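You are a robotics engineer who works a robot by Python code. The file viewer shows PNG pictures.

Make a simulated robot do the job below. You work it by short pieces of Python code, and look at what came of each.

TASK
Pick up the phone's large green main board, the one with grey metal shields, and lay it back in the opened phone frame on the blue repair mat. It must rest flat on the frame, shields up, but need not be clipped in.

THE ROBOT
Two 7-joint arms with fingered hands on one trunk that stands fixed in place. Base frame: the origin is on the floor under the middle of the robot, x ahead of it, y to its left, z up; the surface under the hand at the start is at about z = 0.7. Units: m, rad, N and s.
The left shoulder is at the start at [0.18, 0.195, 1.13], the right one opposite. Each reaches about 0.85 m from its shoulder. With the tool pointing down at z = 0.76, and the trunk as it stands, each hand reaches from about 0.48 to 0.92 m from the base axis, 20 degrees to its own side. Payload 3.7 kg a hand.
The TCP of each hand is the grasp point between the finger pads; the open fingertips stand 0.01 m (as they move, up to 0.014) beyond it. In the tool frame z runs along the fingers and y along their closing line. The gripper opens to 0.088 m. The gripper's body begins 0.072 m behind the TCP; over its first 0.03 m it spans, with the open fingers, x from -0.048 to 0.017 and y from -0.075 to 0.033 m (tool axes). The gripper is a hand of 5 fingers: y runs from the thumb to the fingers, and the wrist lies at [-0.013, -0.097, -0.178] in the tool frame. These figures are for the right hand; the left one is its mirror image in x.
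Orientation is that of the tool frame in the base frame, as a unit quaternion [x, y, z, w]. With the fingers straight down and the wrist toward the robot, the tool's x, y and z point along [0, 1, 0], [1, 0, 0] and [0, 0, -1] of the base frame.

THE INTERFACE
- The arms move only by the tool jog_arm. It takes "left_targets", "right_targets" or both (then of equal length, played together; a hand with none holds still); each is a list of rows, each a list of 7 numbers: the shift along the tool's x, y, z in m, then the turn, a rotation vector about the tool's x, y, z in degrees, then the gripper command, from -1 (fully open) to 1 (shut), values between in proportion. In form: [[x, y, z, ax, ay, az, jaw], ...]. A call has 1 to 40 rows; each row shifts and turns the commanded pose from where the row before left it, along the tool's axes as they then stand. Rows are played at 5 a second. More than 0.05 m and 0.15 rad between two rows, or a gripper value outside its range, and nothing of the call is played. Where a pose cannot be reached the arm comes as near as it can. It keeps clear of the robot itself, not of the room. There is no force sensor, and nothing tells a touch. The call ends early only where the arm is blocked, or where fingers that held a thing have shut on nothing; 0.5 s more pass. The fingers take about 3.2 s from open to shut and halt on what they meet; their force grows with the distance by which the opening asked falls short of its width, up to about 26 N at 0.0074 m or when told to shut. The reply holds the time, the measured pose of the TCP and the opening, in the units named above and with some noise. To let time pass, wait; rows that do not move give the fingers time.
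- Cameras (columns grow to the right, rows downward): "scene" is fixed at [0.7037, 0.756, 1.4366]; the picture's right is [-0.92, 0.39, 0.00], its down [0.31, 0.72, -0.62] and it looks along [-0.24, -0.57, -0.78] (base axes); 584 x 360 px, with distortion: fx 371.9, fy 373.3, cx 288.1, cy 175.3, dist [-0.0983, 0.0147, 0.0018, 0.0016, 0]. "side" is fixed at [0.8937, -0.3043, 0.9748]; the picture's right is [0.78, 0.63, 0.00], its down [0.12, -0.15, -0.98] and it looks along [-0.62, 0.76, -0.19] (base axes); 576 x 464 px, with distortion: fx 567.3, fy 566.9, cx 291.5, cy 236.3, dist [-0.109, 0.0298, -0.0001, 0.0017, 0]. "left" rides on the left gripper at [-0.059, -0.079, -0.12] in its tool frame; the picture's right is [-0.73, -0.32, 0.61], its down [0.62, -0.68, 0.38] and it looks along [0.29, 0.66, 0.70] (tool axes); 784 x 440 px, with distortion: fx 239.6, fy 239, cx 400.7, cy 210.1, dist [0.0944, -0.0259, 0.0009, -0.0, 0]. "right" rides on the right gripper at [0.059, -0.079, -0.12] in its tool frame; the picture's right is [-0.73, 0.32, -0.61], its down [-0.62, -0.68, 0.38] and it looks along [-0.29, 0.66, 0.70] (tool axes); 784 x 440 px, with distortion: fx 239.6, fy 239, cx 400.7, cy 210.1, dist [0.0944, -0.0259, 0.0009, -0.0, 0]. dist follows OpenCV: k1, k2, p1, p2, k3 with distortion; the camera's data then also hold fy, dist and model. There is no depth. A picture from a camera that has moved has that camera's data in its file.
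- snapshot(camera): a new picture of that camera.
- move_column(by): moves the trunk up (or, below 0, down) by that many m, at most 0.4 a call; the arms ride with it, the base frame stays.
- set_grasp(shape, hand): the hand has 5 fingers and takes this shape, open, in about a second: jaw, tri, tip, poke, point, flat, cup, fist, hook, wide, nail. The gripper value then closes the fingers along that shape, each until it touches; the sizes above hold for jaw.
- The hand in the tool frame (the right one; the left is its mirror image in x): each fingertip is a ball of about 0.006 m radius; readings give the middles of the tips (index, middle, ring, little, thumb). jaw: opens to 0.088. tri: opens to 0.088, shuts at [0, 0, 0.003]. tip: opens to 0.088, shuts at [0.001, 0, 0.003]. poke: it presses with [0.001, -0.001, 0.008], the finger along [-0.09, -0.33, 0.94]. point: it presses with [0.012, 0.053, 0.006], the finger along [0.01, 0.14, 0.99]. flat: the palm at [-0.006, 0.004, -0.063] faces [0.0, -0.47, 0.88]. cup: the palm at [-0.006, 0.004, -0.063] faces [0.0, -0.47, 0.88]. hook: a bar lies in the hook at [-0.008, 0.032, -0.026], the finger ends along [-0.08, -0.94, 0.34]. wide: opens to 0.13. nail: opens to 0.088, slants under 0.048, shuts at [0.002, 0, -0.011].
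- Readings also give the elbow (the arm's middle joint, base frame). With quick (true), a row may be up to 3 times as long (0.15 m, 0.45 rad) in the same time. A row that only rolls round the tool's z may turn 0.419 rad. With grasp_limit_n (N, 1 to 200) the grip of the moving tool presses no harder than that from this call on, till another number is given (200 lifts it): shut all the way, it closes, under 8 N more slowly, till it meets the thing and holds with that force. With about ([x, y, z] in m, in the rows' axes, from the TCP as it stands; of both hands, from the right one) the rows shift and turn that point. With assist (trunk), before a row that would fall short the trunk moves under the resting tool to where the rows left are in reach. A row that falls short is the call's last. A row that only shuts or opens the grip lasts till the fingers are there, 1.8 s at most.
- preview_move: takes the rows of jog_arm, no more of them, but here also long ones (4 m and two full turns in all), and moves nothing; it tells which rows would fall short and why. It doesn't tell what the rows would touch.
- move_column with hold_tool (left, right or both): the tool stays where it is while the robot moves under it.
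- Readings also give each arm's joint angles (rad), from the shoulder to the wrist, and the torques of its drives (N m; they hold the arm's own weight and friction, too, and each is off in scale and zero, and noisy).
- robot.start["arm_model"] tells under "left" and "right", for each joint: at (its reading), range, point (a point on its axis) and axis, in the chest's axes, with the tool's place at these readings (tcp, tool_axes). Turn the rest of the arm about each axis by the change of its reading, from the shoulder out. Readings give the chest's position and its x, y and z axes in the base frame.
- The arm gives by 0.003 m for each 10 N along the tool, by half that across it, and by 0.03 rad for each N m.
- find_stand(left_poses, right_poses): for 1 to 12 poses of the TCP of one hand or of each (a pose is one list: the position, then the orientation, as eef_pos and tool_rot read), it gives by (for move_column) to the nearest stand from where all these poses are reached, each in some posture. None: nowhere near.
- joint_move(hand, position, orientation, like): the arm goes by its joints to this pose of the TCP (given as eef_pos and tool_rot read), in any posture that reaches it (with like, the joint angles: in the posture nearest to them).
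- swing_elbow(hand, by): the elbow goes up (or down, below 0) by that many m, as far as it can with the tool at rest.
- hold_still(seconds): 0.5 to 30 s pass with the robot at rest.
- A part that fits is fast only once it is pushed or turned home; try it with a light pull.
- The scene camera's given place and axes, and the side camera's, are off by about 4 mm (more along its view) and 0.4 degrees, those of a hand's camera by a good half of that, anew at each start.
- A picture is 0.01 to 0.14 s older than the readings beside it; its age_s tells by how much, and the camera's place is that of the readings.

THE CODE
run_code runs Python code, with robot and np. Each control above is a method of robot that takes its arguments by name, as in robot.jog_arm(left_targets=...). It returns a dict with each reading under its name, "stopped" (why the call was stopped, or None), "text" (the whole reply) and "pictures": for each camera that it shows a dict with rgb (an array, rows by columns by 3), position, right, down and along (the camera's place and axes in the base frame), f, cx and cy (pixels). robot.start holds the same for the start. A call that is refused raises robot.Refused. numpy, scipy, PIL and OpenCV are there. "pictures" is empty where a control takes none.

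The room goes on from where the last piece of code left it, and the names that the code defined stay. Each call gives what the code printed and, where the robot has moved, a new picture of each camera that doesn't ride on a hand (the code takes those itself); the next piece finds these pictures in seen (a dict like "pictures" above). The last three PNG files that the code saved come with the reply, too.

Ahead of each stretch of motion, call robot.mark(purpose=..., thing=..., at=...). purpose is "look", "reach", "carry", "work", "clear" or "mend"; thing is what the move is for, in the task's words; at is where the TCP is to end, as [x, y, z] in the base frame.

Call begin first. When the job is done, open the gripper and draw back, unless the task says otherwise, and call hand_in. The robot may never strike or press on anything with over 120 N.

Request:
begin()

```text
The code runs in /workdir/runs/start0.
clock: 0.0
left_eef_pos: [0.4053, 0.4376, 0.8998]
left_tool_rot: [0.707, 0.707, 0.0, 0.0]
left_finger_gap: 0.0876
left_shape: jaw
left_fingertips: [[-0.0049, 0.049, 0.0024], [0.0089, 0.0501, 0.0031], [0.0231, 0.0497, 0.0002], [0.0348, 0.0476, -0.0166], [0.0001, -0.05, 0.0013]]
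left_joint angles: [-0.316, 0.717, 1.056, 2.389, 1.185, -1.384, 0.031]
left_joint torques: [-1.6, 9.14, 5.02, 2.98, 0.04, 0.41, 0.12]
left_elbow: [0.0252, 0.4342, 0.9522]
right_eef_pos: [0.5807, 0.1039, 0.9773]
right_tool_rot: [0.707, 0.707, 0.0, 0.0]
right_finger_gap: 0.0878
right_shape: jaw
right_fingertips: [[0.0059, 0.0485, 0.0016], [-0.01, 0.0502, 0.0023], [-0.0233, 0.0493, 0.0003], [-0.0359, 0.0477, -0.0157], [0.0, -0.0501, 0.0014]]
right_joint angles: [1.988, 0.143, -1.459, 1.911, -2.217, 1.778, -1.482]
right_joint torques: [14.29, -0.72, 7.29, 0.04, -0.47, 0.0, 0.02]
right_elbow: [0.513, -0.2137, 1.1192]
trunk travel left (down, up): [-0.153, 0.262]
chest position: [0.1616, -0.0002, 1.1386]
chest axes: [[0.8984, -0.0002, -0.4392], [0.0002, 1.0, 0.0], [0.4392, -0.0001, 0.8984]]
at 0 s; pictures: scene, side
```

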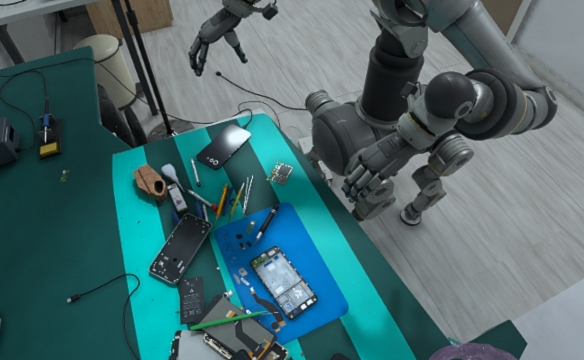

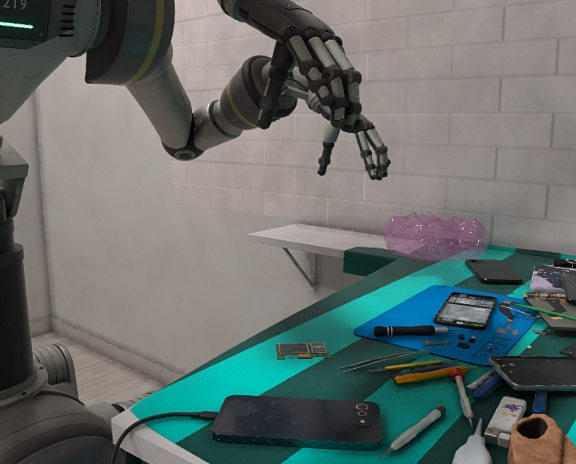

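```python
import numpy as np, cv2
from PIL import Image
print(robot.start.keys())
print(robot.start['arm_model'])
P={}
for c in ['scene','side','left','right']:
    r=robot.snapshot(camera=c)
    p=r['pictures'][c]; P[c]=p
    print(c,{k:v for k,v in p.items() if k!='rgb'})
def up(img,box,s,name):
    x0,y0,x1,y1=box
    im=cv2.resize(img[y0:y1,x0:x1],None,fx=s,fy=s,interpolation=cv2.INTER_CUBIC)
    Image.fromarray(im).save(name)
up(P['scene']['rgb'],(170,110,370,350),5,'a.png')
up(P['side']['rgb'],(240,260,576,440),4,'b.png')
Image.fromarray(np.vstack([P['left']['rgb'],P['right']['rgb']])).resize((1176,1320)).save('c.png')
```

```text
dict_keys(['stopped', 'text', 'clock', 'left_eef_pos', 'left_tool_rot', 'left_finger_gap', 'left_shape', 'left_fingertips', 'left_joint angles', 'left_joint torques', 'left_elbow', 'right_eef_pos', 'right_tool_rot', 'right_finger_gap', 'right_shape', 'right_fingertips', 'right_joint angles', 'right_joint torques', 'right_elbow', 'trunk travel left (down, up)', 'chest position', 'chest axes', 'pictures', 'arm_model'])
{'left': {'at': [-0.31521, 0.71698, 1.05645, 2.3897, 1.1849, -1.38317, 0.03211], 'range': [[-1.15192, 2.96706], [-0.40143, 2.56563], [-2.56563, 2.56563], [0.03491, 2.51327], [-2.86234, 2.86234], [-2.00713, 2.00713], [-3.00197, 3.00197]], 'point': [[0.02, 0.125, 0.0], [0.02, 0.195, 0.0], [-0.0033, 0.2606, -0.0715], [-0.0384, 0.4334, -0.2268], [0.031, 0.4581, -0.1551], [0.1587, 0.4515, 0.0101], [0.2077, 0.4514, -0.0149]], 'axis': [[0.0, -1.0, 0.0], [0.9507, 0.0, -0.31], [0.2337, -0.6571, 0.7167], [0.7275, -0.3708, -0.5772], [-0.6113, 0.0318, -0.7908], [-0.0148, -0.9995, -0.0287], [-0.8914, 0.0002, 0.4533]], 'slides': [False, False, False, False, False, False, False], 'tcp': [0.3238, 0.4388, -0.1072], 'tool_axes': [[0.0002, 1.0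, 0.0], [0.8984, -0.0002, 0.4391], [0.4391, -0.0001, -0.8984]]}, 'right': {'at': [1.98845, 0.14242, -1.45892, 1.91183, -2.21709, 1.77936, -1.48126], 'range': [[-1.15192, 2.96706], [-0.40143, 2.56563], [-2.56563, 2.56563], [0.03491, 2.51327], [-2.86234, 2.86234], [-2.00713, 2.00713], [-3.00197, 3.00197]], 'point': [[0.02, -0.125, 0.0], [0.02, -0.195, 0.0], [0.1103, -0.2092, 0.0401], [0.3236, -0.2127, 0.1384], [0.328, -0.1111, 0.1529], [0.2813, 0.0925, 0.1562], [0.3303, 0.0925, 0.1312]], 'axis': [[0.0, -1.0, 0.0], [0.4057, 0.0, -0.914], [0.9048, -0.1419, 0.4016], [-0.4176, -0.1104, 0.9019], [-0.2239, 0.9745, 0.0157], [-0.4515, -0.0895, -0.8877], [0.8913, -0.0003, -0.4533]], 'slides': [False, False, False, False, False, False, False], 'tcp': [0.4464, 0.1051, 0.0389], 'tool_axes': [[0.0003, 1.0, -0.0001], [0.8985, -0.0002, 0.439], [0.439, -0.0003, -0.8985]]}}
scene {'position': array([0.7037, 0.756 , 1.4366]), 'right': array([-0.921 ,  0.3897,  0.    ]), 'down': array([ 0.3052,  0.7215, -0.6216]), 'along': array([-0.2422, -0.5724, -0.7834]), 'f': 371.9, 'cx': 288.1, 'cy': 175.3, 'fy': 373.3, 'dist': array([-0.0983,  0.0147,  0.0018,  0.0016,  0.    ]), 'model': 'radial', 'age_s': 0.045}
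side {'position': array([ 0.8937, -0.3043,  0.9748]), 'right': array([0.776 , 0.6307, 0.    ]), 'down': array([ 0.1222, -0.1504, -0.9811]), 'along': array([-0.6187,  0.7613, -0.1938]), 'f': 567.3, 'cx': 291.5, 'cy': 236.3, 'fy': 566.9, 'dist': array([-1.09e-01,  2.98e-02, -1.00e-04,  1.70e-03,  0.00e+00]), 'model': 'radial', 'age_s': 0.045}
left {'position': array([0.3264, 0.3803, 1.0202]), 'right': array([-0.3248, -0.7251, -0.6072]), 'down': array([-0.6803,  0.6251, -0.3826]), 'along': array([ 0.6569,  0.2888, -0.6964]), 'f': 239.6, 'cx': 400.7, 'cy': 210.1, 'fy': 239.0, 'dist': array([ 0.0944, -0.0259,  0.0009, -0.    ,  0.    ]), 'model': 'radial', 'age_s': 0.031}
right {'position': array([0.5011, 0.1638, 1.0972]), 'right': array([ 0.3221, -0.726 ,  0.6076]), 'down': array([-0.681 , -0.6235, -0.384 ]), 'along': array([ 0.6576, -0.2902, -0.6952]), 'f': 239.6, 'cx': 400.7, 'cy': 210.1, 'fy': 239.0, 'dist': array([ 0.0944, -0.0259,  0.0009, -0.    ,  0.    ]), 'model': 'radial', 'age_s': 0.024}
at 0 s; pictures: a.png, b.png, c.png
```

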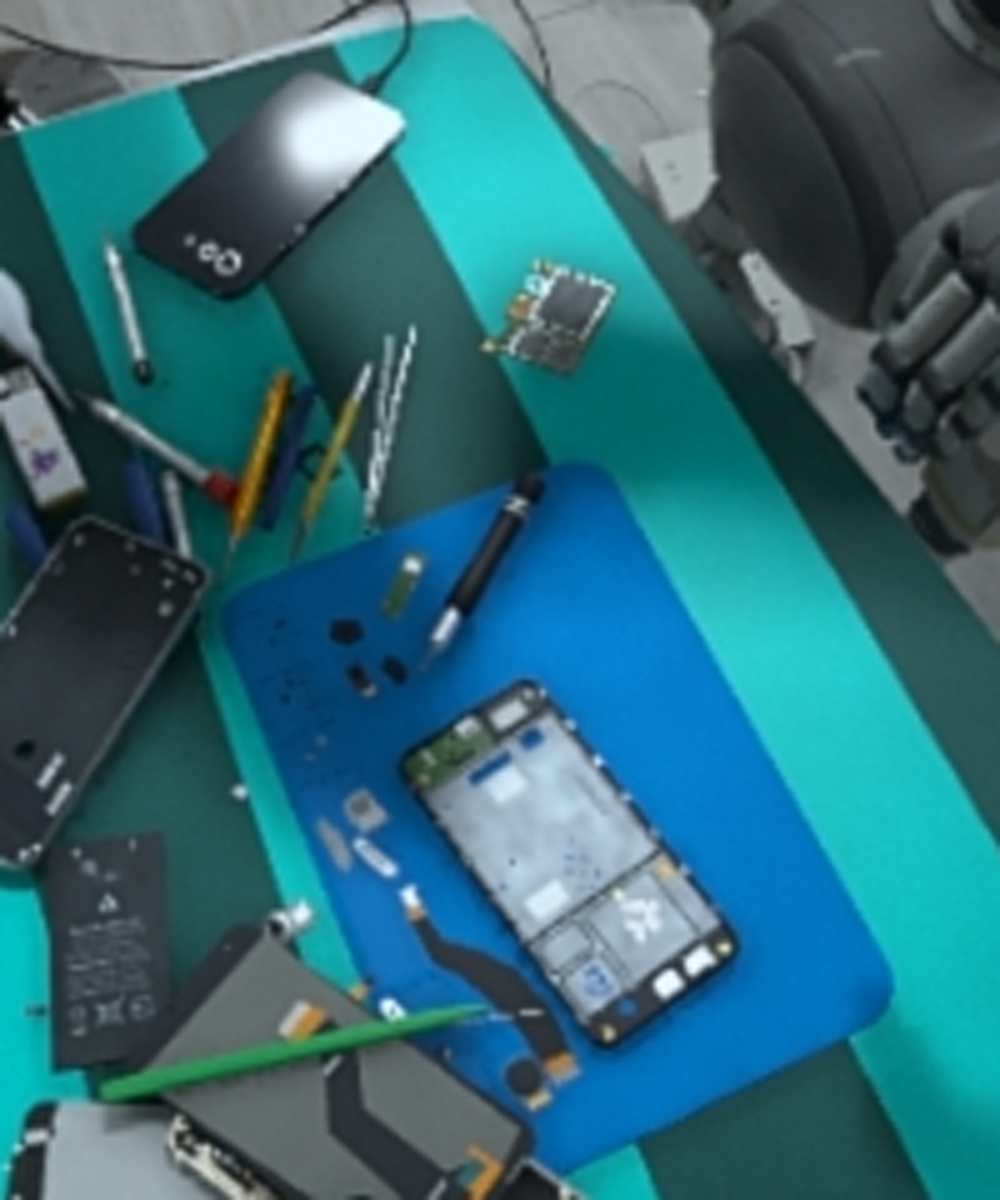

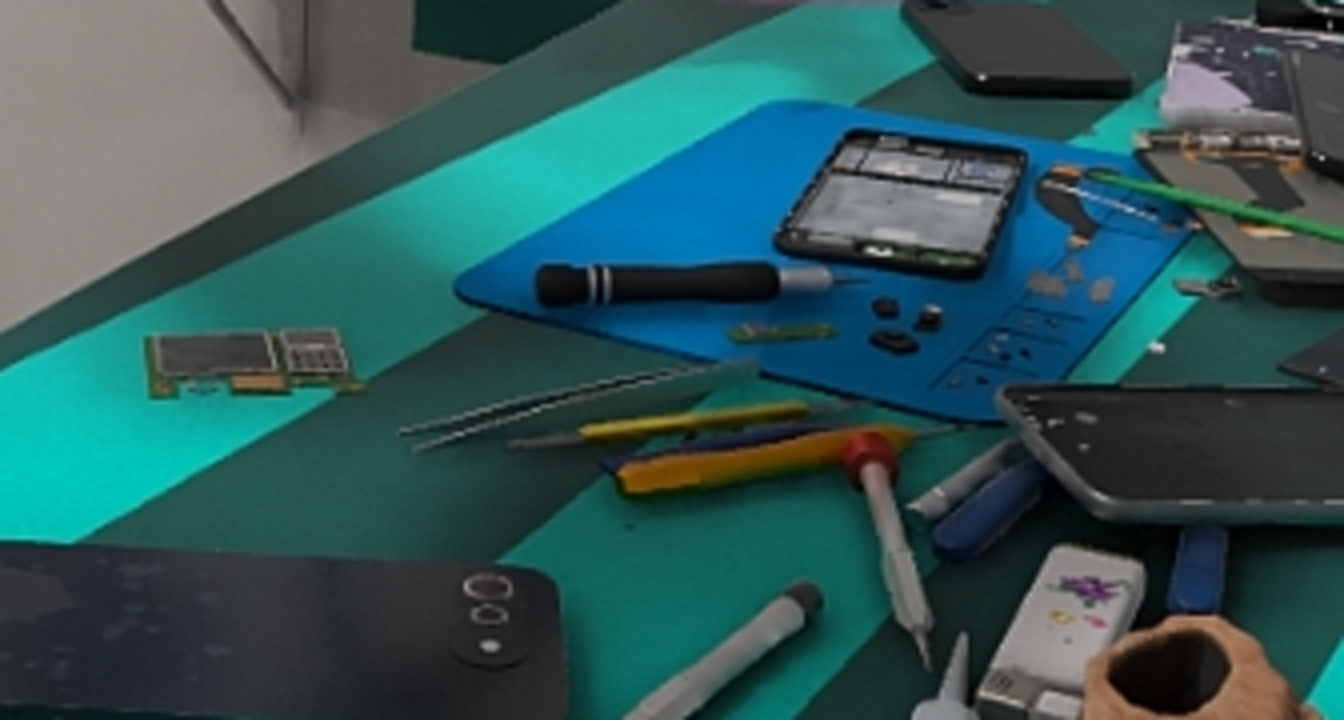

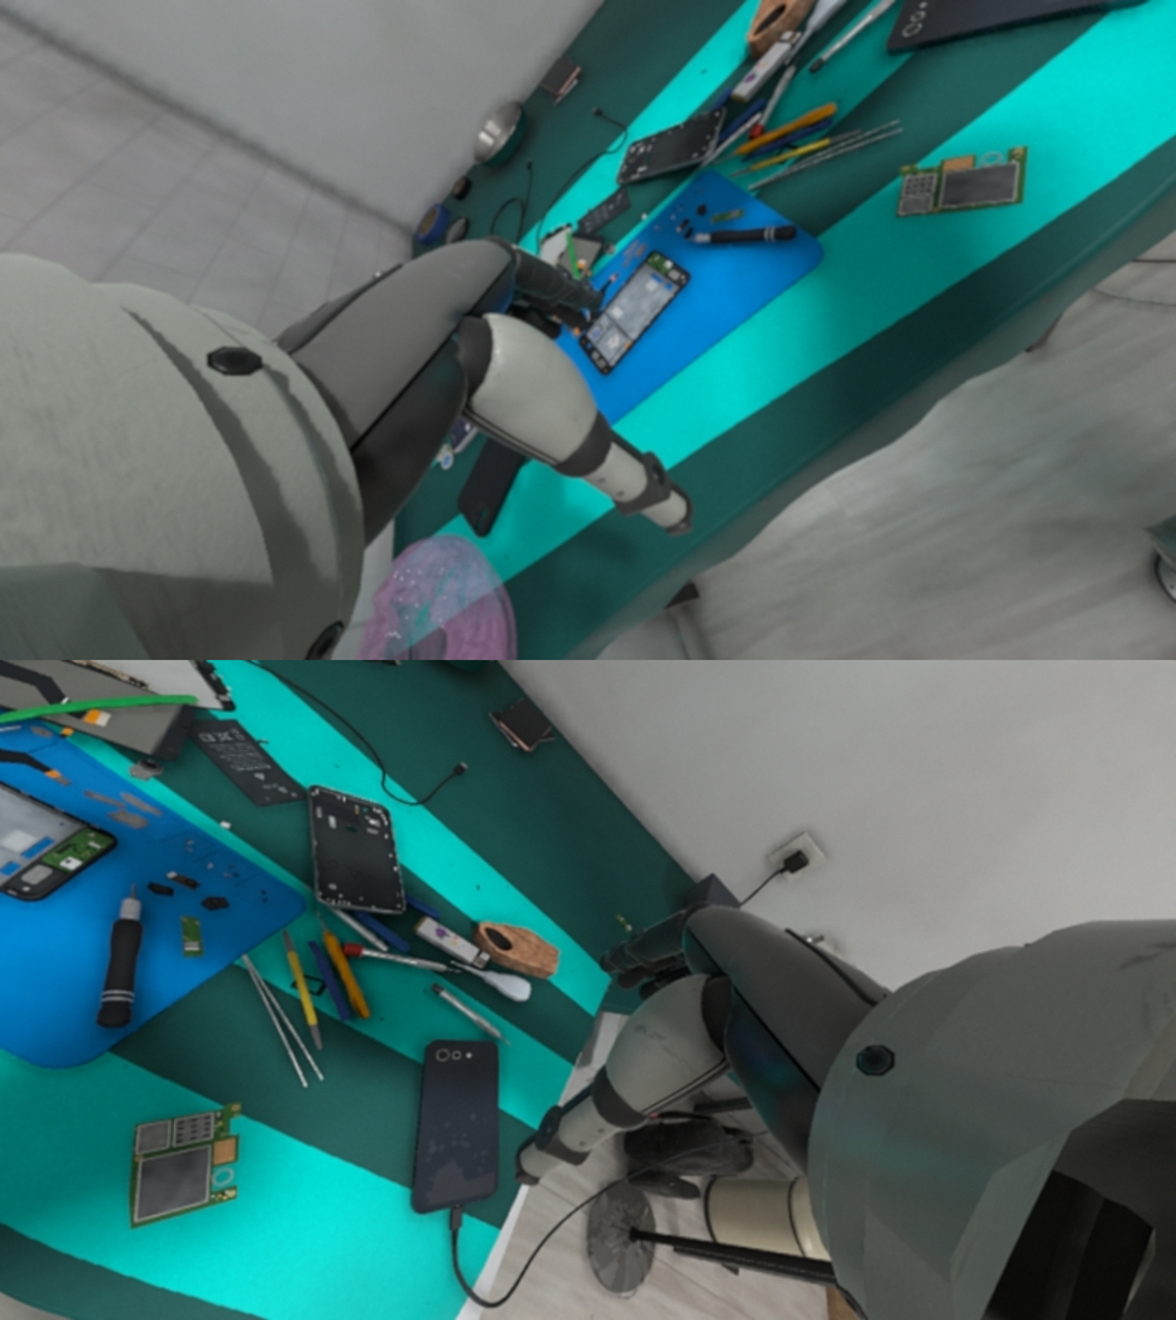

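```python
def avg(c,n=6):
    ps=[robot.snapshot(camera=c)['pictures'][c] for i in range(n)]
    p=dict(ps[0]); p['rgb']=np.mean([q['rgb'].astype(float) for q in ps],0).round().astype(np.uint8)
    for k in ['position','right','down','along']: p[k]=np.mean([q[k] for q in ps],0)
    return p
for c in P: P[c]=avg(c)
def K(p): return np.array([[p['f'],0,p['cx']],[0,p['fy'],p['cy']],[0,0,1.]])
def RC(p): return np.array([p['right'],p['down'],p['along']])
def ray(p,uv):
    x=cv2.undistortPointsIter(np.array(uv,float).reshape(-1,1,2),K(p),np.array(p['dist'],float),None,None,(3,100,1e-9)).reshape(2)
    d=RC(p).T@np.array([x[0],x[1],1]); return d/np.linalg.norm(d)
def onz(p,uv,z):
    d=ray(p,uv); return p['position']+d*(z-p['position'][2])/d[2]
def proj(p,X):
    X=np.array(X,float).reshape(-1,3)
    c=(X-p['position'])@RC(p).T
    return cv2.projectPoints(c,np.zeros(3),np.zeros(3),K(p),np.array(p['dist'],float))[0].reshape(-1,2)
def tri(obs):
    A=np.zeros((3,3));b=np.zeros(3)
    for p,uv in obs:
        d=ray(p,uv);M=np.eye(3)-np.outer(d,d);A+=M;b+=M@p['position']
    X=np.linalg.solve(A,b)
    return X,[np.round(proj(p,X)[0]-uv,1) for p,uv in obs]
def crop(p,box,s,grid=10):
    x0,y0,x1,y1=box
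    im=cv2.resize(p['rgb'][y0:y1,x0:x1],None,fx=s,fy=s,interpolation=cv2.INTER_CUBIC).copy()
    for x in range((x0//grid+1)*grid,x1,grid):
        u=int((x-x0+.5)*s); cv2.line(im,(u,0),(u,8),(255,255,0),1); cv2.putText(im,str(x),(u-12,20),0,.4,(255,255,0),1)
    for y in range((y0//grid+1)*grid,y1,grid):
        v=int((y-y0+.5)*s); cv2.line(im,(0,v),(8,v),(255,255,0),1); cv2.putText(im,str(y),(10,v+4),0,.4,(255,255,0),1)
    return im
def save(im,n): Image.fromarray(im).save(n)
save(crop(P['right'],(70,280,180,390),9),'a.png')
save(crop(P['left'],(585,85,700,160),9),'b.png')
save(np.vstack([crop(P['side'],(265,330,345,372),12),crop(P['scene'],(240,150,320,195),12)]),'c.png')
```

```text
at 0 s; pictures: a.png, b.png, c.png
```

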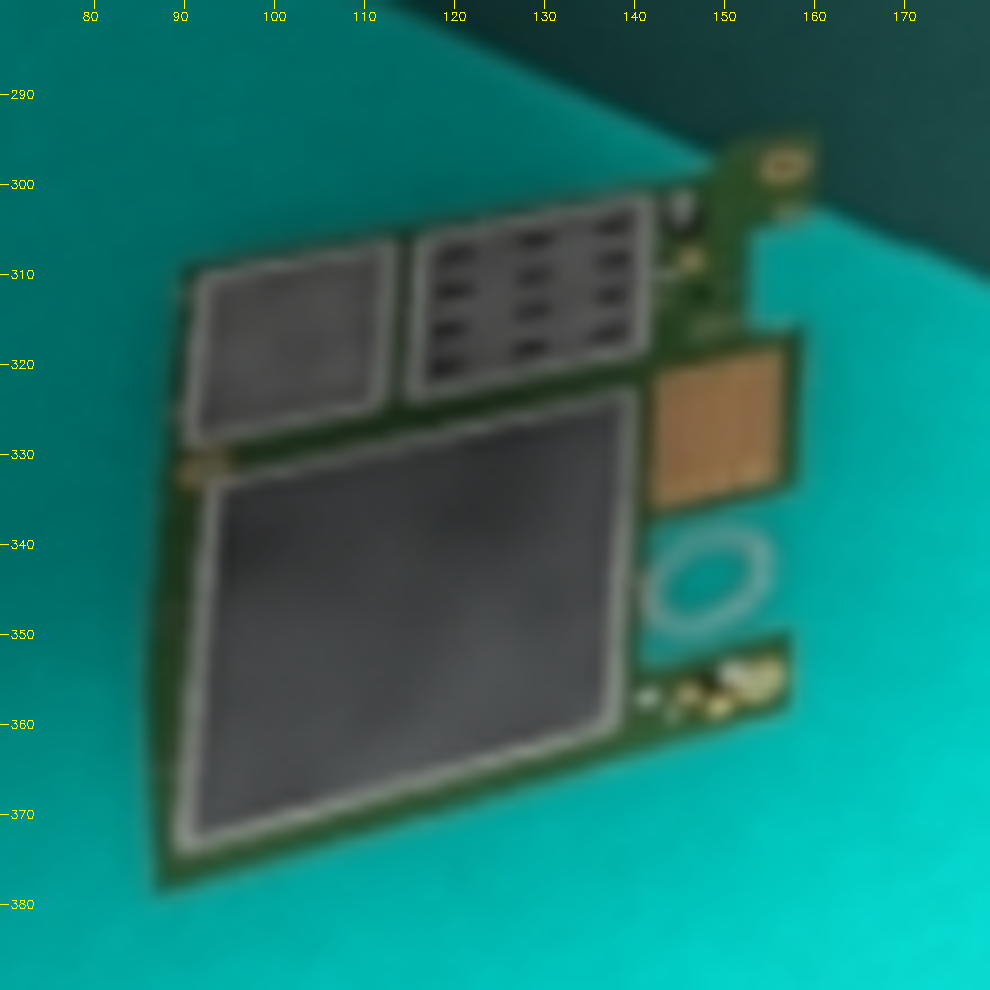

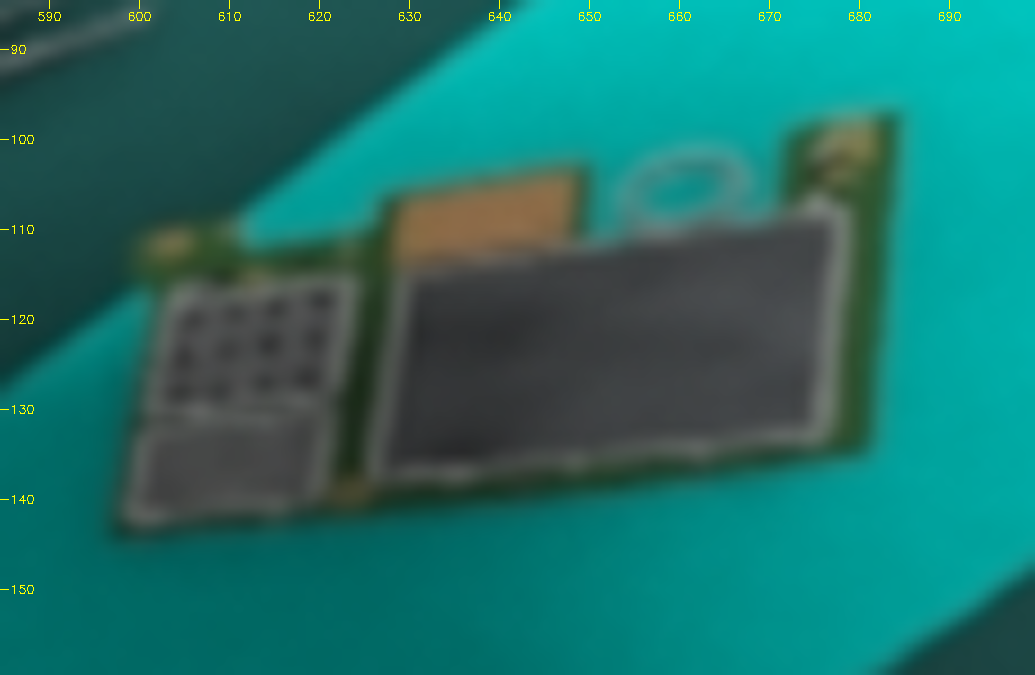

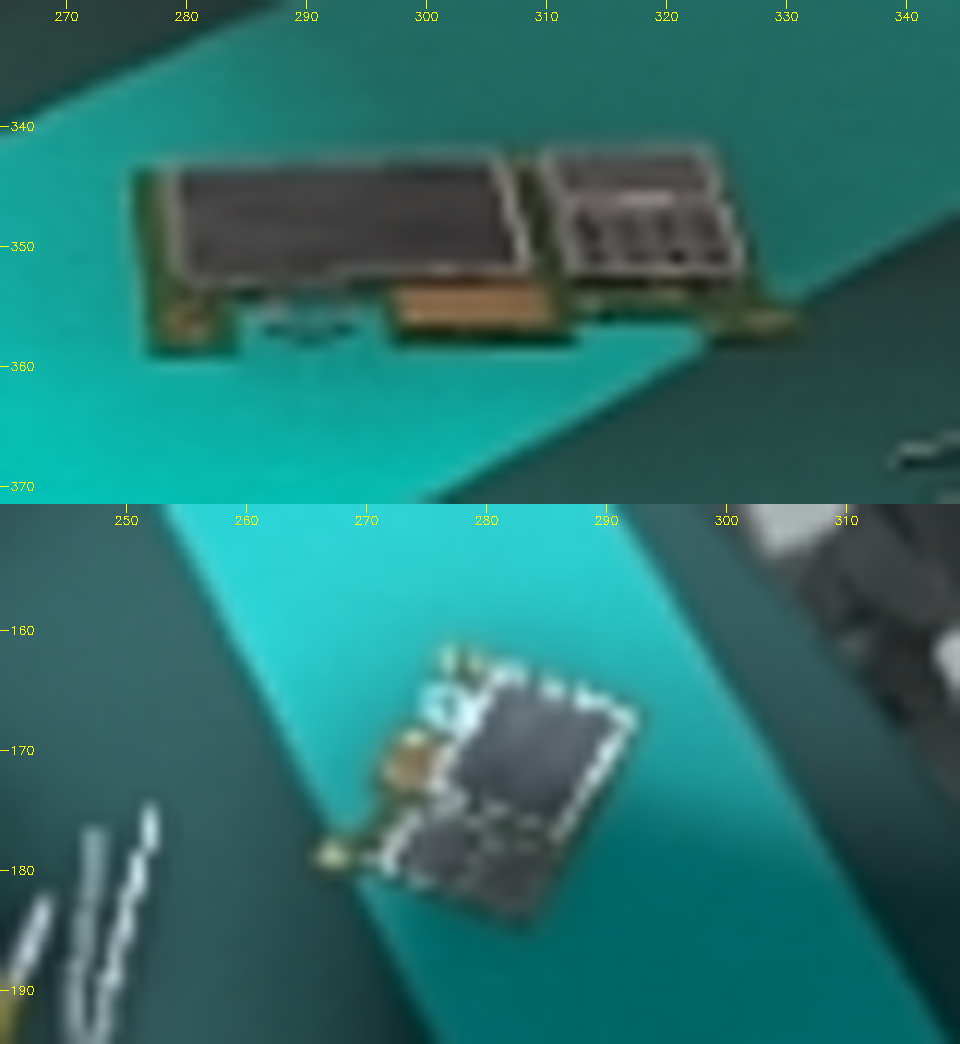

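```python
cs=['right','left','side','scene']
pts={'A':[(86.9,378.4),(681.2,135.1),(275.6,343.7),(292.8,166.5)],
'B':[(157.3,358.4),(684.7,96.7),(276.8,358.8),(277.5,160.5)],
'Cgold':[(156.5,297.8),(603.2,111.5),(328.3,356.2),(267.3,178.8)],
'D':[(89.8,308.9),(596.7,144.5),(324.5,342.5),(283.5,185)],
'ring':[(148.2,344),(660.6,105),(290.3,355.7),(276.9,166.4)],
'copper':[(149.3,327),(638.6,108.5),(304,354.8),(274,171.4)],
'shieldA':[(89.6,374),(676,133),(278.3,343),(292,167.2)],
}
for k,v in pts.items():
    print(k,*tri([(P[c],u) for c,u in zip(cs,v)]))
    print('   hands',tri([(P[c],u) for c,u in list(zip(cs,v))[:2]])[0].round(4),' fixed',tri([(P[c],u) for c,u in list(zip(cs,v))[2:]])[0].round(4))
def ortho(p,xr,yr,z,res=0.0003,grid=0.01):
    # up = +x, left = +y
    xs=np.arange(xr[1],xr[0],-res); ys=np.arange(yr[1],yr[0],-res)
    X,Y=np.meshgrid(xs,ys,indexing='ij')
    uv=proj(p,np.stack([X,Y,np.full_like(X,z)],-1)).reshape(X.shape+(2,)).astype(np.float32)
    im=cv2.remap(p['rgb'],uv[...,0],uv[...,1],cv2.INTER_CUBIC).copy()
    if grid:
        for x in np.arange(np.ceil(xr[0]/grid)*grid,xr[1],grid):
            v=int(round((xr[1]-x)/res)); cv2.line(im,(0,v),(8,v),(255,255,0),1); cv2.putText(im,'%.2f'%x,(10,v+4),0,.35,(255,255,0),1)
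            for y in np.arange(np.ceil(yr[0]/grid)*grid,yr[1],grid):
                cv2.circle(im,(int(round((yr[1]-y)/res)),v),1,(255,255,0),-1)
        for y in np.arange(np.ceil(yr[0]/grid)*grid,yr[1],grid):
            u=int(round((yr[1]-y)/res)); cv2.line(im,(u,0),(u,8),(255,255,0),1); cv2.putText(im,'%.2f'%y,(u-12,20),0,.35,(255,255,0),1)
    return im
```

```text
A [0.45684317 0.20435635 0.70491766] [array([-3. ,  6.3]), array([ 0.3, -3.8]), array([ 1.5, -0.1]), array([0.2, 1.5])]
   hands [0.4585 0.2055 0.6983]  fixed [0.4564 0.2012 0.7061]
B [0.48694228 0.17094678 0.70504545] [array([-2. ,  5.7]), array([ 1., -3.]), array([ 1.3, -1. ]), array([-0.4,  1.8])]
   hands [0.4893 0.1719 0.6998]  fixed [0.4857 0.1677 0.7057]
Cgold [0.53080645 0.21461431 0.70506842] [array([-1.5,  3.6]), array([ 0.7, -2.2]), array([ 1.6, -0.5]), array([0. , 1.1])]
   hands [0.5331 0.2157 0.7008]  fixed [0.53   0.2119 0.7053]
D [0.50090852 0.24793192 0.70435404] [array([-2.9,  4.4]), array([ 0.5, -2.6]), array([ 1.4, -0.3]), array([0. , 1.2])]
   hands [0.5032 0.2493 0.6985]  fixed [0.5002 0.2452 0.7049]
ring [0.49458509 0.18711389 0.70518184] [array([-1.7,  4.8]), array([ 0.2, -2.1]), array([ 1.4, -0.6]), array([-0.2,  1.2])]
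   hands [0.4965 0.188  0.7012]  fixed [0.4936 0.1846 0.7055]
copper [0.50666161 0.19840768 0.70522658] [array([-2. ,  4.3]), array([-0.3, -1.9]), array([ 1.5, -0.1]), array([-0.1,  0.8])]
   hands [0.5086 0.199  0.7011]  fixed [0.5058 0.1965 0.7056]
shieldA [0.46027006 0.20565699 0.70622568] [array([-3.4,  6. ]), array([ 0.4, -3.1]), array([ 1.5, -0. ]), array([-0.1,  1.2])]
   hands [0.4622 0.2065 0.7002]  fixed [0.4593 0.2031 0.7071]
at 0 s; pictures: none, as the robot has not moved
```

```python
ims=[ortho(P[c],(0.42,0.74),(0.0,0.56),0.704,0.0006,0.05) for c in cs]
save(np.vstack(ims[:2]),'a.png'); save(np.vstack(ims[2:]),'b.png')
ims=[ortho(P[c],(0.50,0.66),(0.35,0.56),0.712,0.0003,0.02) for c in cs]
save(np.vstack([np.hstack(ims[:2]),np.hstack(ims[2:])]),'c.png')
```

```text
at 0 s; pictures: a.png, b.png, c.png
```

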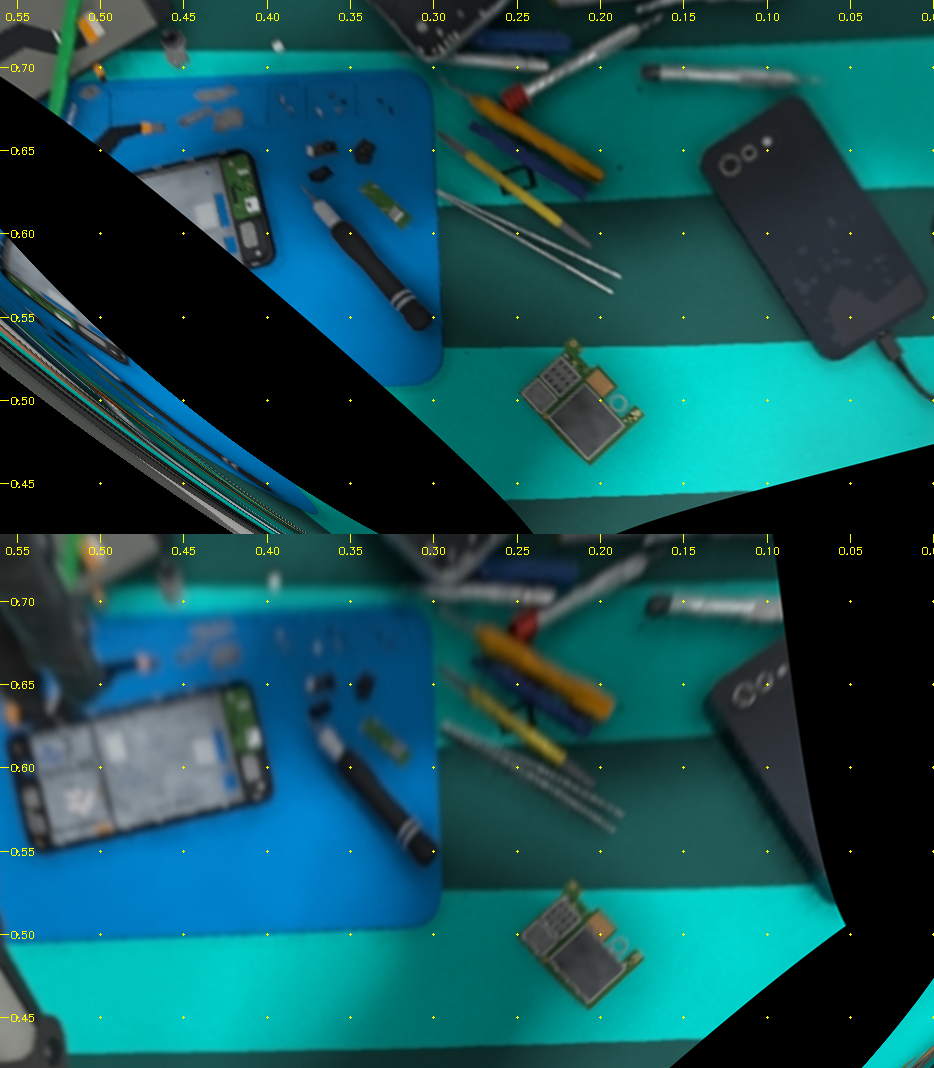

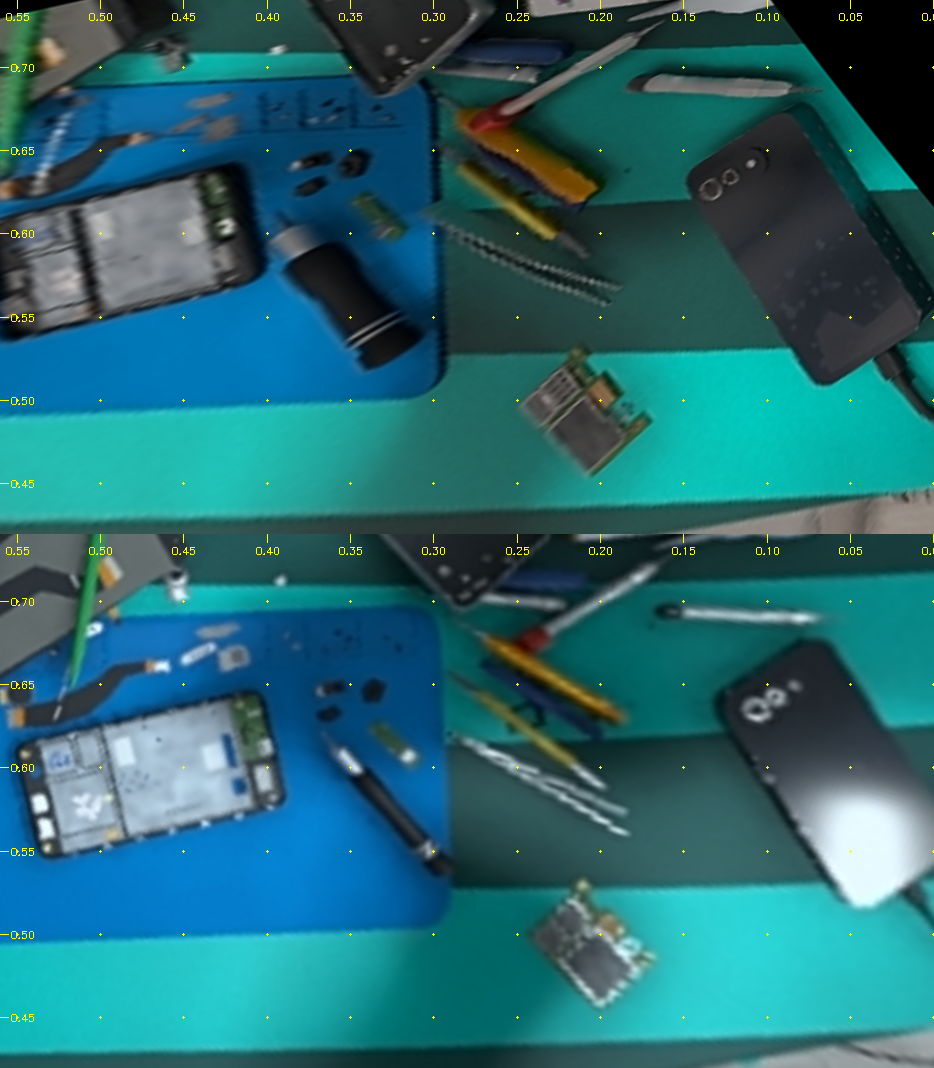

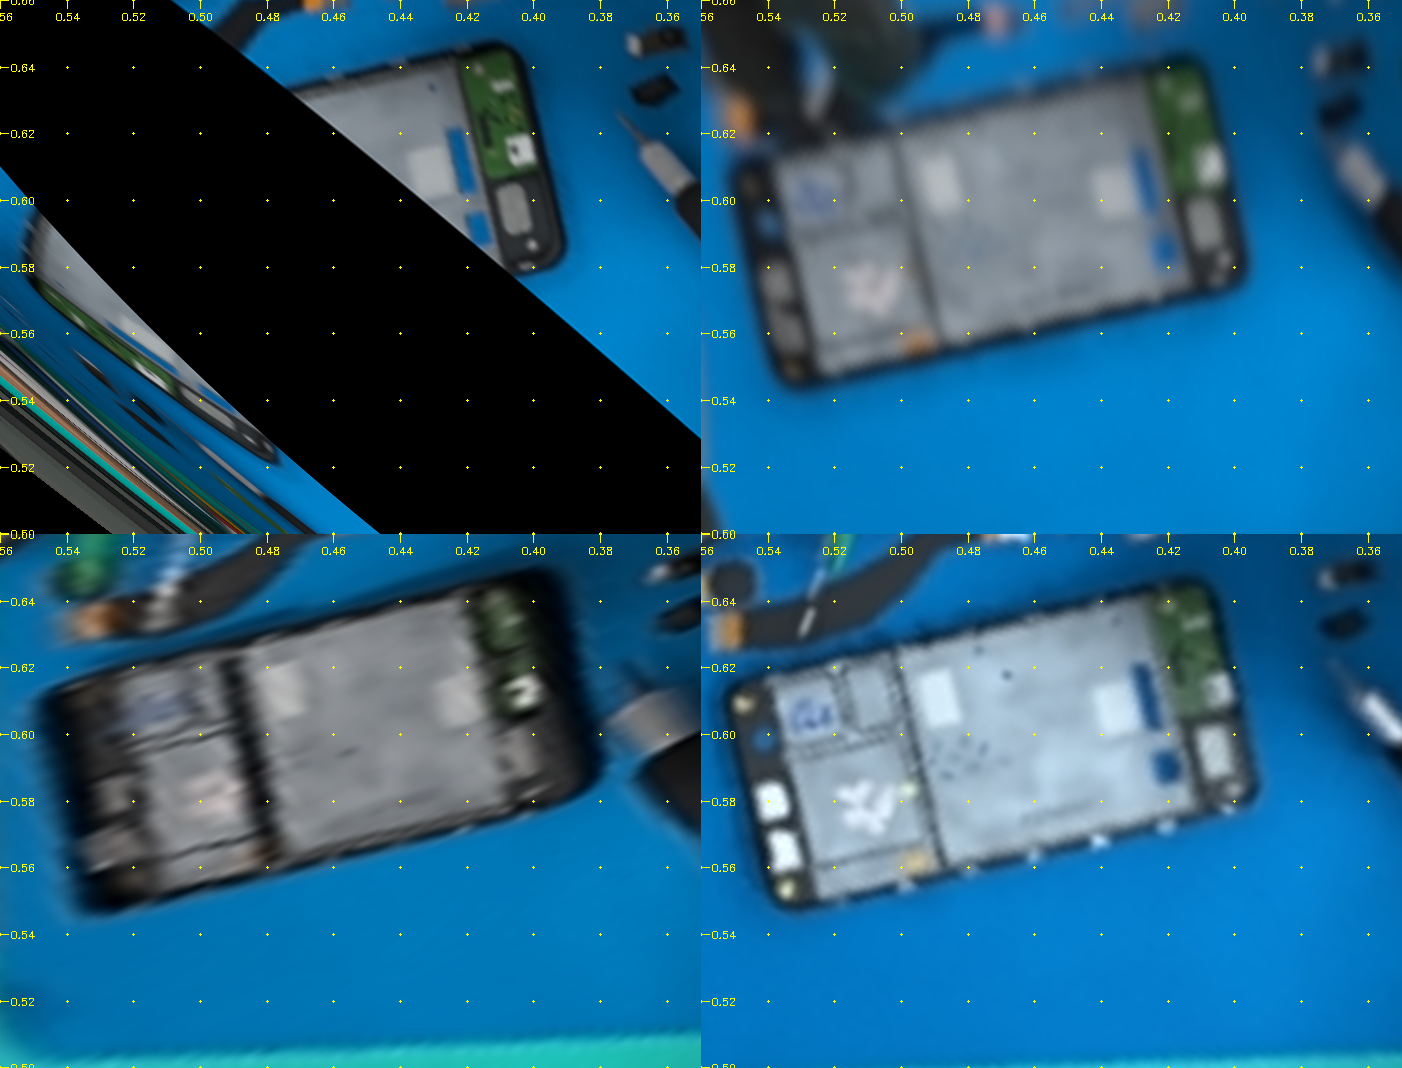

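```python
from scipy.spatial.transform import Rotation as Ro, Slerp
def Rdown(yaw):
    a=np.radians(yaw); y=np.array([np.cos(a),np.sin(a),0]); z=np.array([0,0,-1.]); return np.column_stack([np.cross(y,z),y,z])
def g_of(w): return float(np.clip(1-2*w/0.088,-1,1))
cmd={'p':np.array(robot.start['left_eef_pos'],float),'R':Ro.from_quat(robot.start['left_tool_rot']).as_matrix(),'g':-1.}
def rows_from(poses,st=None):
    st=st or cmd; p,R=st['p'],st['R']; rows=[]
    for q,S,g in poses:
        rows.append([*map(float,R.T@(np.array(q)-p)),*map(float,Ro.from_matrix(R.T@S).as_rotvec(degrees=True)),float(g)])
        p,R=np.array(q),S
    return rows
poses=[((0.495,0.21,0.77),Rdown(-46),0),((0.495,0.21,0.70),Rdown(-46),0),((0.495,0.21,0.76),Rdown(-46),0),((0.598,0.458,0.76),Rdown(11.5),0),((0.598,0.458,0.705),Rdown(11.5),0)]
print(robot.preview_move(left_targets=rows_from(poses))['text'])
poses=poses[:3]+[((0.586,0.52,0.76),Rdown(101.5),0),((0.586,0.52,0.705),Rdown(101.5),0)]
print(robot.preview_move(left_targets=rows_from(poses))['text'])
ims=[ortho(P[c],(0.44,0.55),(0.155,0.265),z,0.0002,0.01) for c,z in zip(cs,[.701,.701,.705,.705])]
save(np.vstack([np.hstack(ims[:2]),np.hstack(ims[2:])]),'a.png')
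# fingertips in the fixed cameras
def tips(r,h):
    R=Ro.from_quat(r[h+'_tool_rot']).as_matrix(); return np.array(r[h+'_eef_pos'])+np.array(r[h+'_fingertips'])@R.T
def overlay(p,box,s,X,rad=0.006):
    im=crop(p,box,s)
    for x in X:
        u=proj(p,x)[0]; d=np.linalg.norm(x-p['position'])
        a=(x-p['position'])/d; e1=np.cross(a,[0,0,1.]); e1/=np.linalg.norm(e1); e2=np.cross(a,e1)
        t=np.linspace(0,2*np.pi,30); c=proj(p,x+rad*(np.outer(np.cos(t),e1)+np.outer(np.sin(t),e2)))
        cv2.polylines(im,[((c-np.array(box[:2])+.5)*s).round().astype(np.int32)],True,(255,0,0),1)
    return im
T=np.vstack([tips(robot.start,'left'),tips(robot.start,'right')])
save(overlay(P['side'],(245,80,405,195),7,T),'b.png')
save(np.vstack([overlay(P['scene'],(175,20,275,85),9,T),overlay(P['scene'],(325,145,425,215),9,T)]),'c.png')
```

```text
every row is in reach
left fingertips at the last pose, as now bent (base frame): [[0.647, 0.464, 0.703], [0.646, 0.478, 0.702], [0.643, 0.492, 0.705], [0.638, 0.504, 0.721], [0.549, 0.449, 0.704]]
every row is in reach
left fingertips at the last pose, as now bent (base frame): [[0.581, 0.57, 0.703], [0.568, 0.568, 0.702], [0.554, 0.566, 0.705], [0.541, 0.561, 0.721], [0.596, 0.472, 0.704]]
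at 0 s; pictures: scene, side, a.png, b.png, c.png
```

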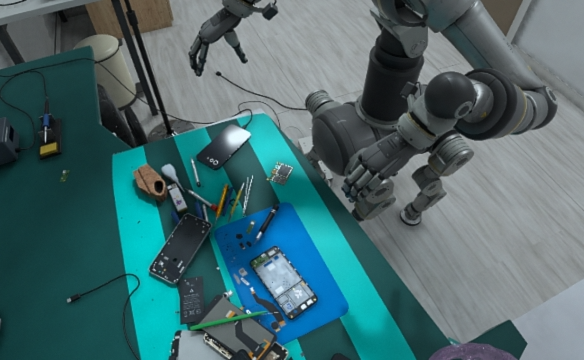

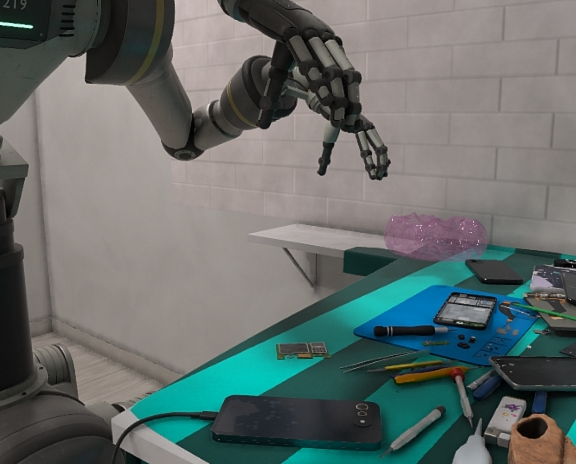

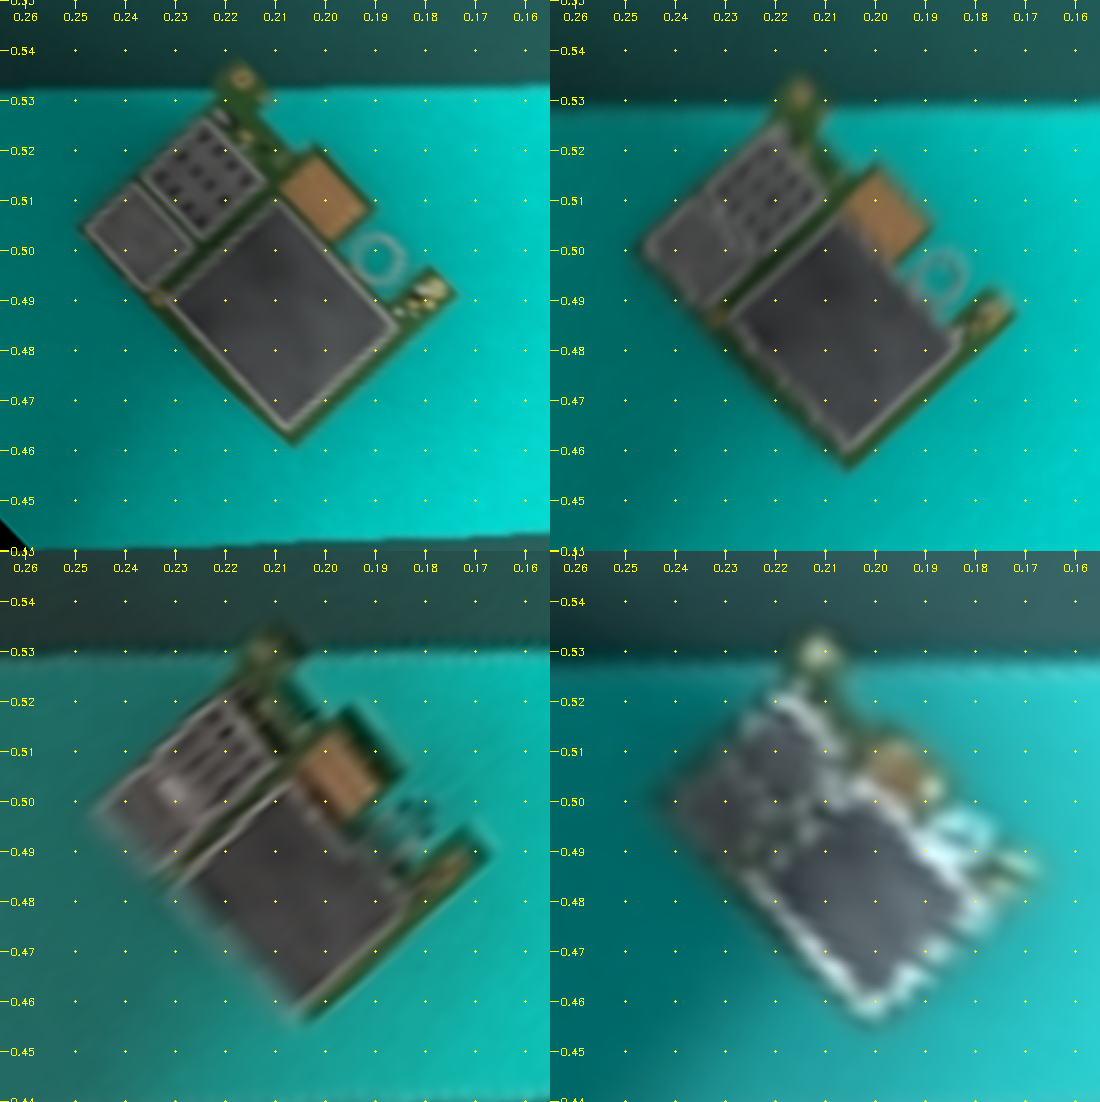

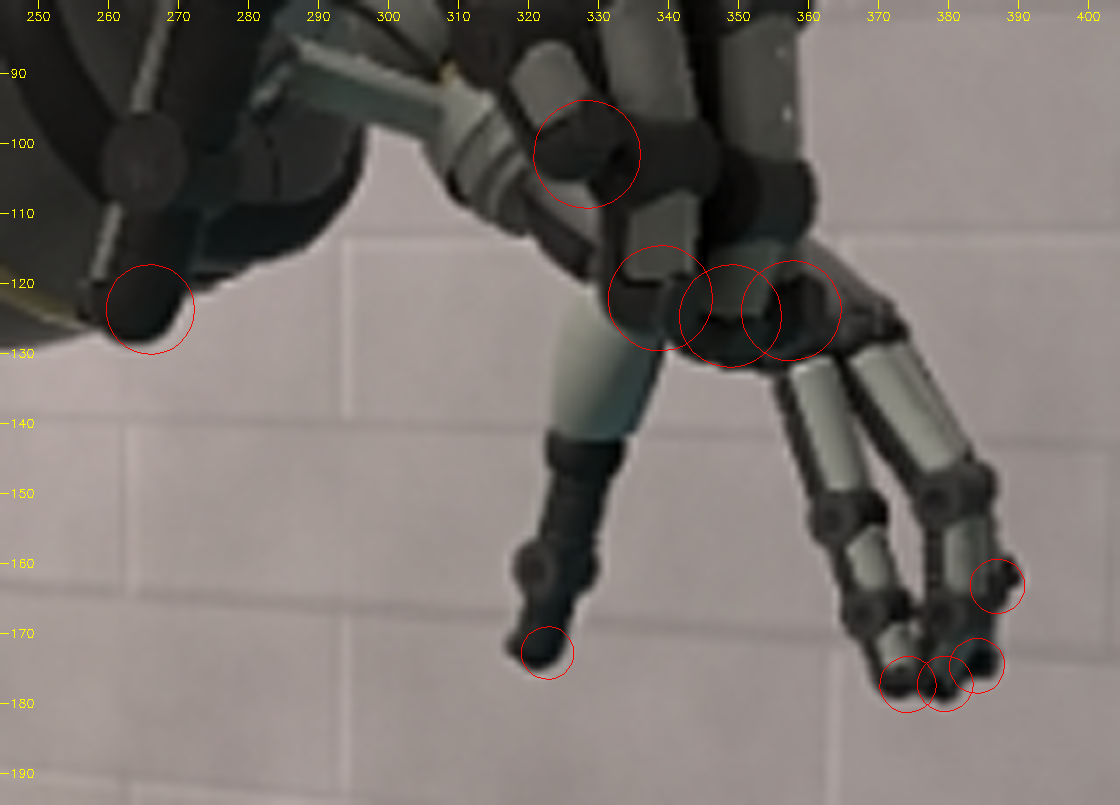

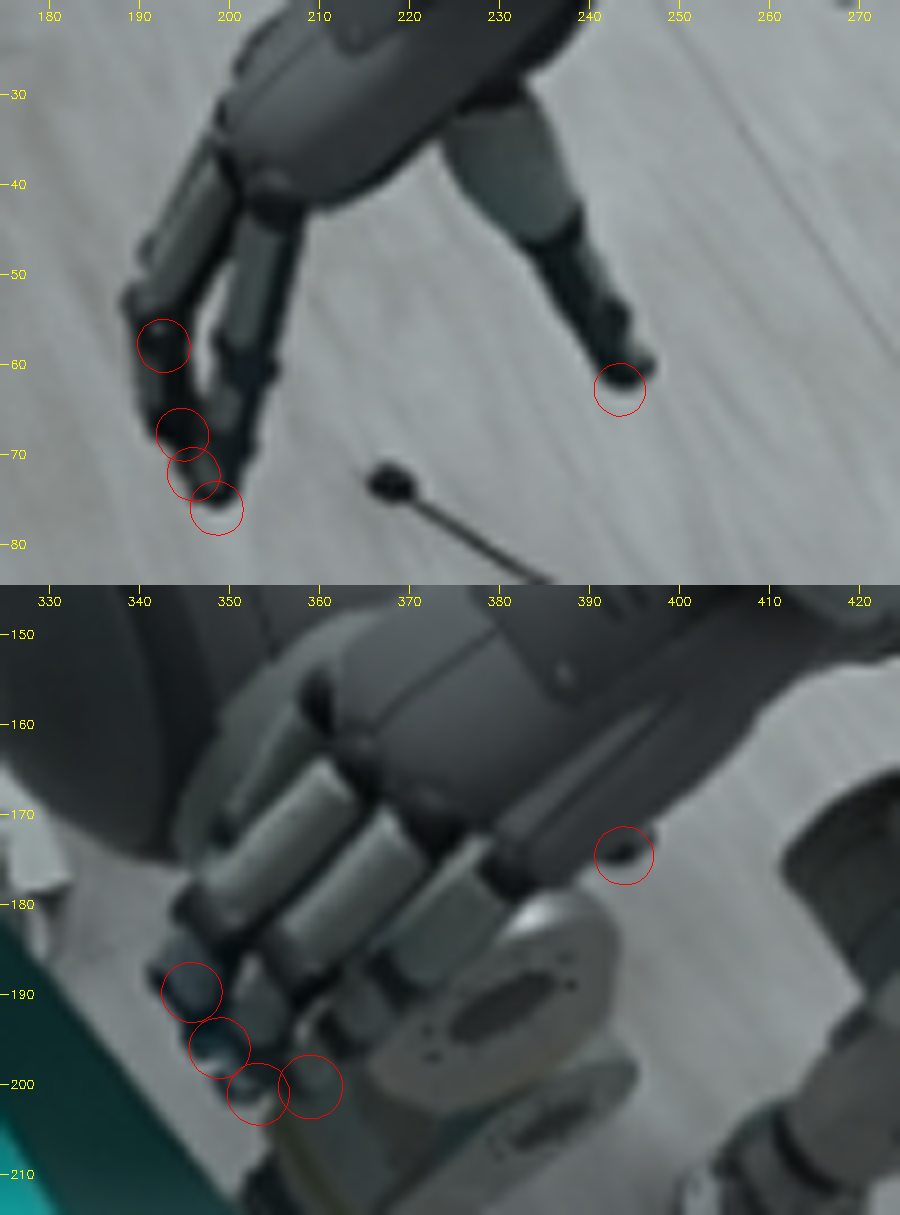

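```python
def ease(t): return t*t*(3-2*t)
def show(r):
    for k in ['stopped','clock','left_eef_pos','left_tool_rot','left_finger_gap','left_fingertips','left_joint angles','left_joint torques']: print(k,r[k])
def play(poses,**kw):
    r=robot.jog_arm(left_targets=rows_from(poses),**kw)
    cmd['p'],cmd['R'],cmd['g']=np.array(poses[-1][0],float),poses[-1][1],poses[-1][2]
    show(r); return r
def line(p,R,g,n,e=ease):
    sl=Slerp([0,1],Ro.from_matrix([cmd['R'],R])); out=[]
    for i in range(1,n+1):
        t=e(i/n); out.append((cmd['p']+(np.array(p)-cmd['p'])*t,sl(t).as_matrix(),cmd['g']+(g-cmd['g'])*min(1,1.5*i/n)))
    return out
robot.mark(purpose='reach',thing="phone's large green main board",at=[0.495,0.211,0.70])
r=robot.set_grasp(shape='nail',hand='left'); show(r)
r=play(line((0.495,0.211,0.755),Rdown(-45.5),g_of(0.056),14))
print(r['text'])
H1={c:avg(c) for c in cs}; r1=r
save(crop(H1['left'],(300,120,620,400),4,20),'a.png')
save(overlay(H1['side'],(240,260,370,370),8,tips(r,'left')),'b.png')
save(ortho(H1['left'],(0.44,0.55),(0.155,0.265),.701,0.00012,0.01),'c.png')
```

```text
stopped None
clock 0.9
left_eef_pos [0.4052, 0.4377, 0.8999]
left_tool_rot [0.707, 0.707, 0.0, 0.0]
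left_finger_gap 0.0879
left_fingertips [[-0.0014, 0.0489, 0.0017], [0.008, -0.0028, -0.0351], [0.0203, -0.0064, -0.0419], [0.0302, -0.0068, -0.0472], [0.0001, -0.05, 0.0013]]
left_joint angles [-0.316, 0.717, 1.056, 2.389, 1.185, -1.384, 0.033]
left_joint torques [-1.51, 8.89, 5.02, 3.02, -0.01, 0.41, 0.14]
stopped None
clock 4.2
left_eef_pos [0.4955, 0.2114, 0.7572]
left_tool_rot [0.925, 0.381, -0.001, -0.002]
left_finger_gap 0.0557
left_fingertips [[0.0003, 0.034, -0.006], [0.0066, -0.0046, -0.0404], [0.0208, -0.0062, -0.0475], [0.0307, -0.0069, -0.0516], [-0.0002, -0.0338, -0.0071]]
left_joint angles [0.279, 0.845, -0.166, 2.231, 0.922, -1.114, -0.225]
left_joint torques [5.34, 8.42, 4.46, 5.41, 0.09, 0.31, 0.16]
clock: 4.2
left_eef_pos: [0.4955, 0.2114, 0.7572]
left_tool_rot: [0.925, 0.381, -0.001, -0.002]
left_finger_gap: 0.0557
left_shape: nail
left_fingertips: [[0.0003, 0.034, -0.006], [0.0066, -0.0046, -0.0404], [0.0208, -0.0062, -0.0475], [0.0307, -0.0069, -0.0516], [-0.0002, -0.0338, -0.0071]]
left_joint angles: [0.279, 0.845, -0.166, 2.231, 0.922, -1.114, -0.225]
left_joint torques: [5.34, 8.42, 4.46, 5.41, 0.09, 0.31, 0.16]
left_elbow: [0.1702, 0.4386, 0.9071]
right_eef_pos: [0.5807, 0.104, 0.9774]
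right_tool_rot: [0.707, 0.707, 0.0, 0.0]
right_finger_gap: 0.0878
right_shape: jaw
right_fingertips: [[0.0059, 0.0485, 0.0016], [-0.01, 0.0502, 0.0023], [-0.0233, 0.0493, 0.0003], [-0.0359, 0.0477, -0.0157], [0.0, -0.0501, 0.0014]]
right_joint angles: [1.99, 0.143, -1.459, 1.913, -2.217, 1.78, -1.482]
right_joint torques: [13.84, -0.06, 6.95, 0.02, -0.42, -0.01, 0.0]
right_elbow: [0.513, -0.2137, 1.1192]
left joints allow a turn about the tool's z of: [3.316, -2.618]
trunk travel left (down, up): [-0.153, 0.262]
chest position: [0.1616, -0.0002, 1.1385]
chest axes: [[0.8983, 0.0, -0.4393], [0.0, 1.0, 0.0], [0.4393, 0.0, 0.8983]]
at 4 s; pictures: scene, side, a.png, b.png, c.png
```

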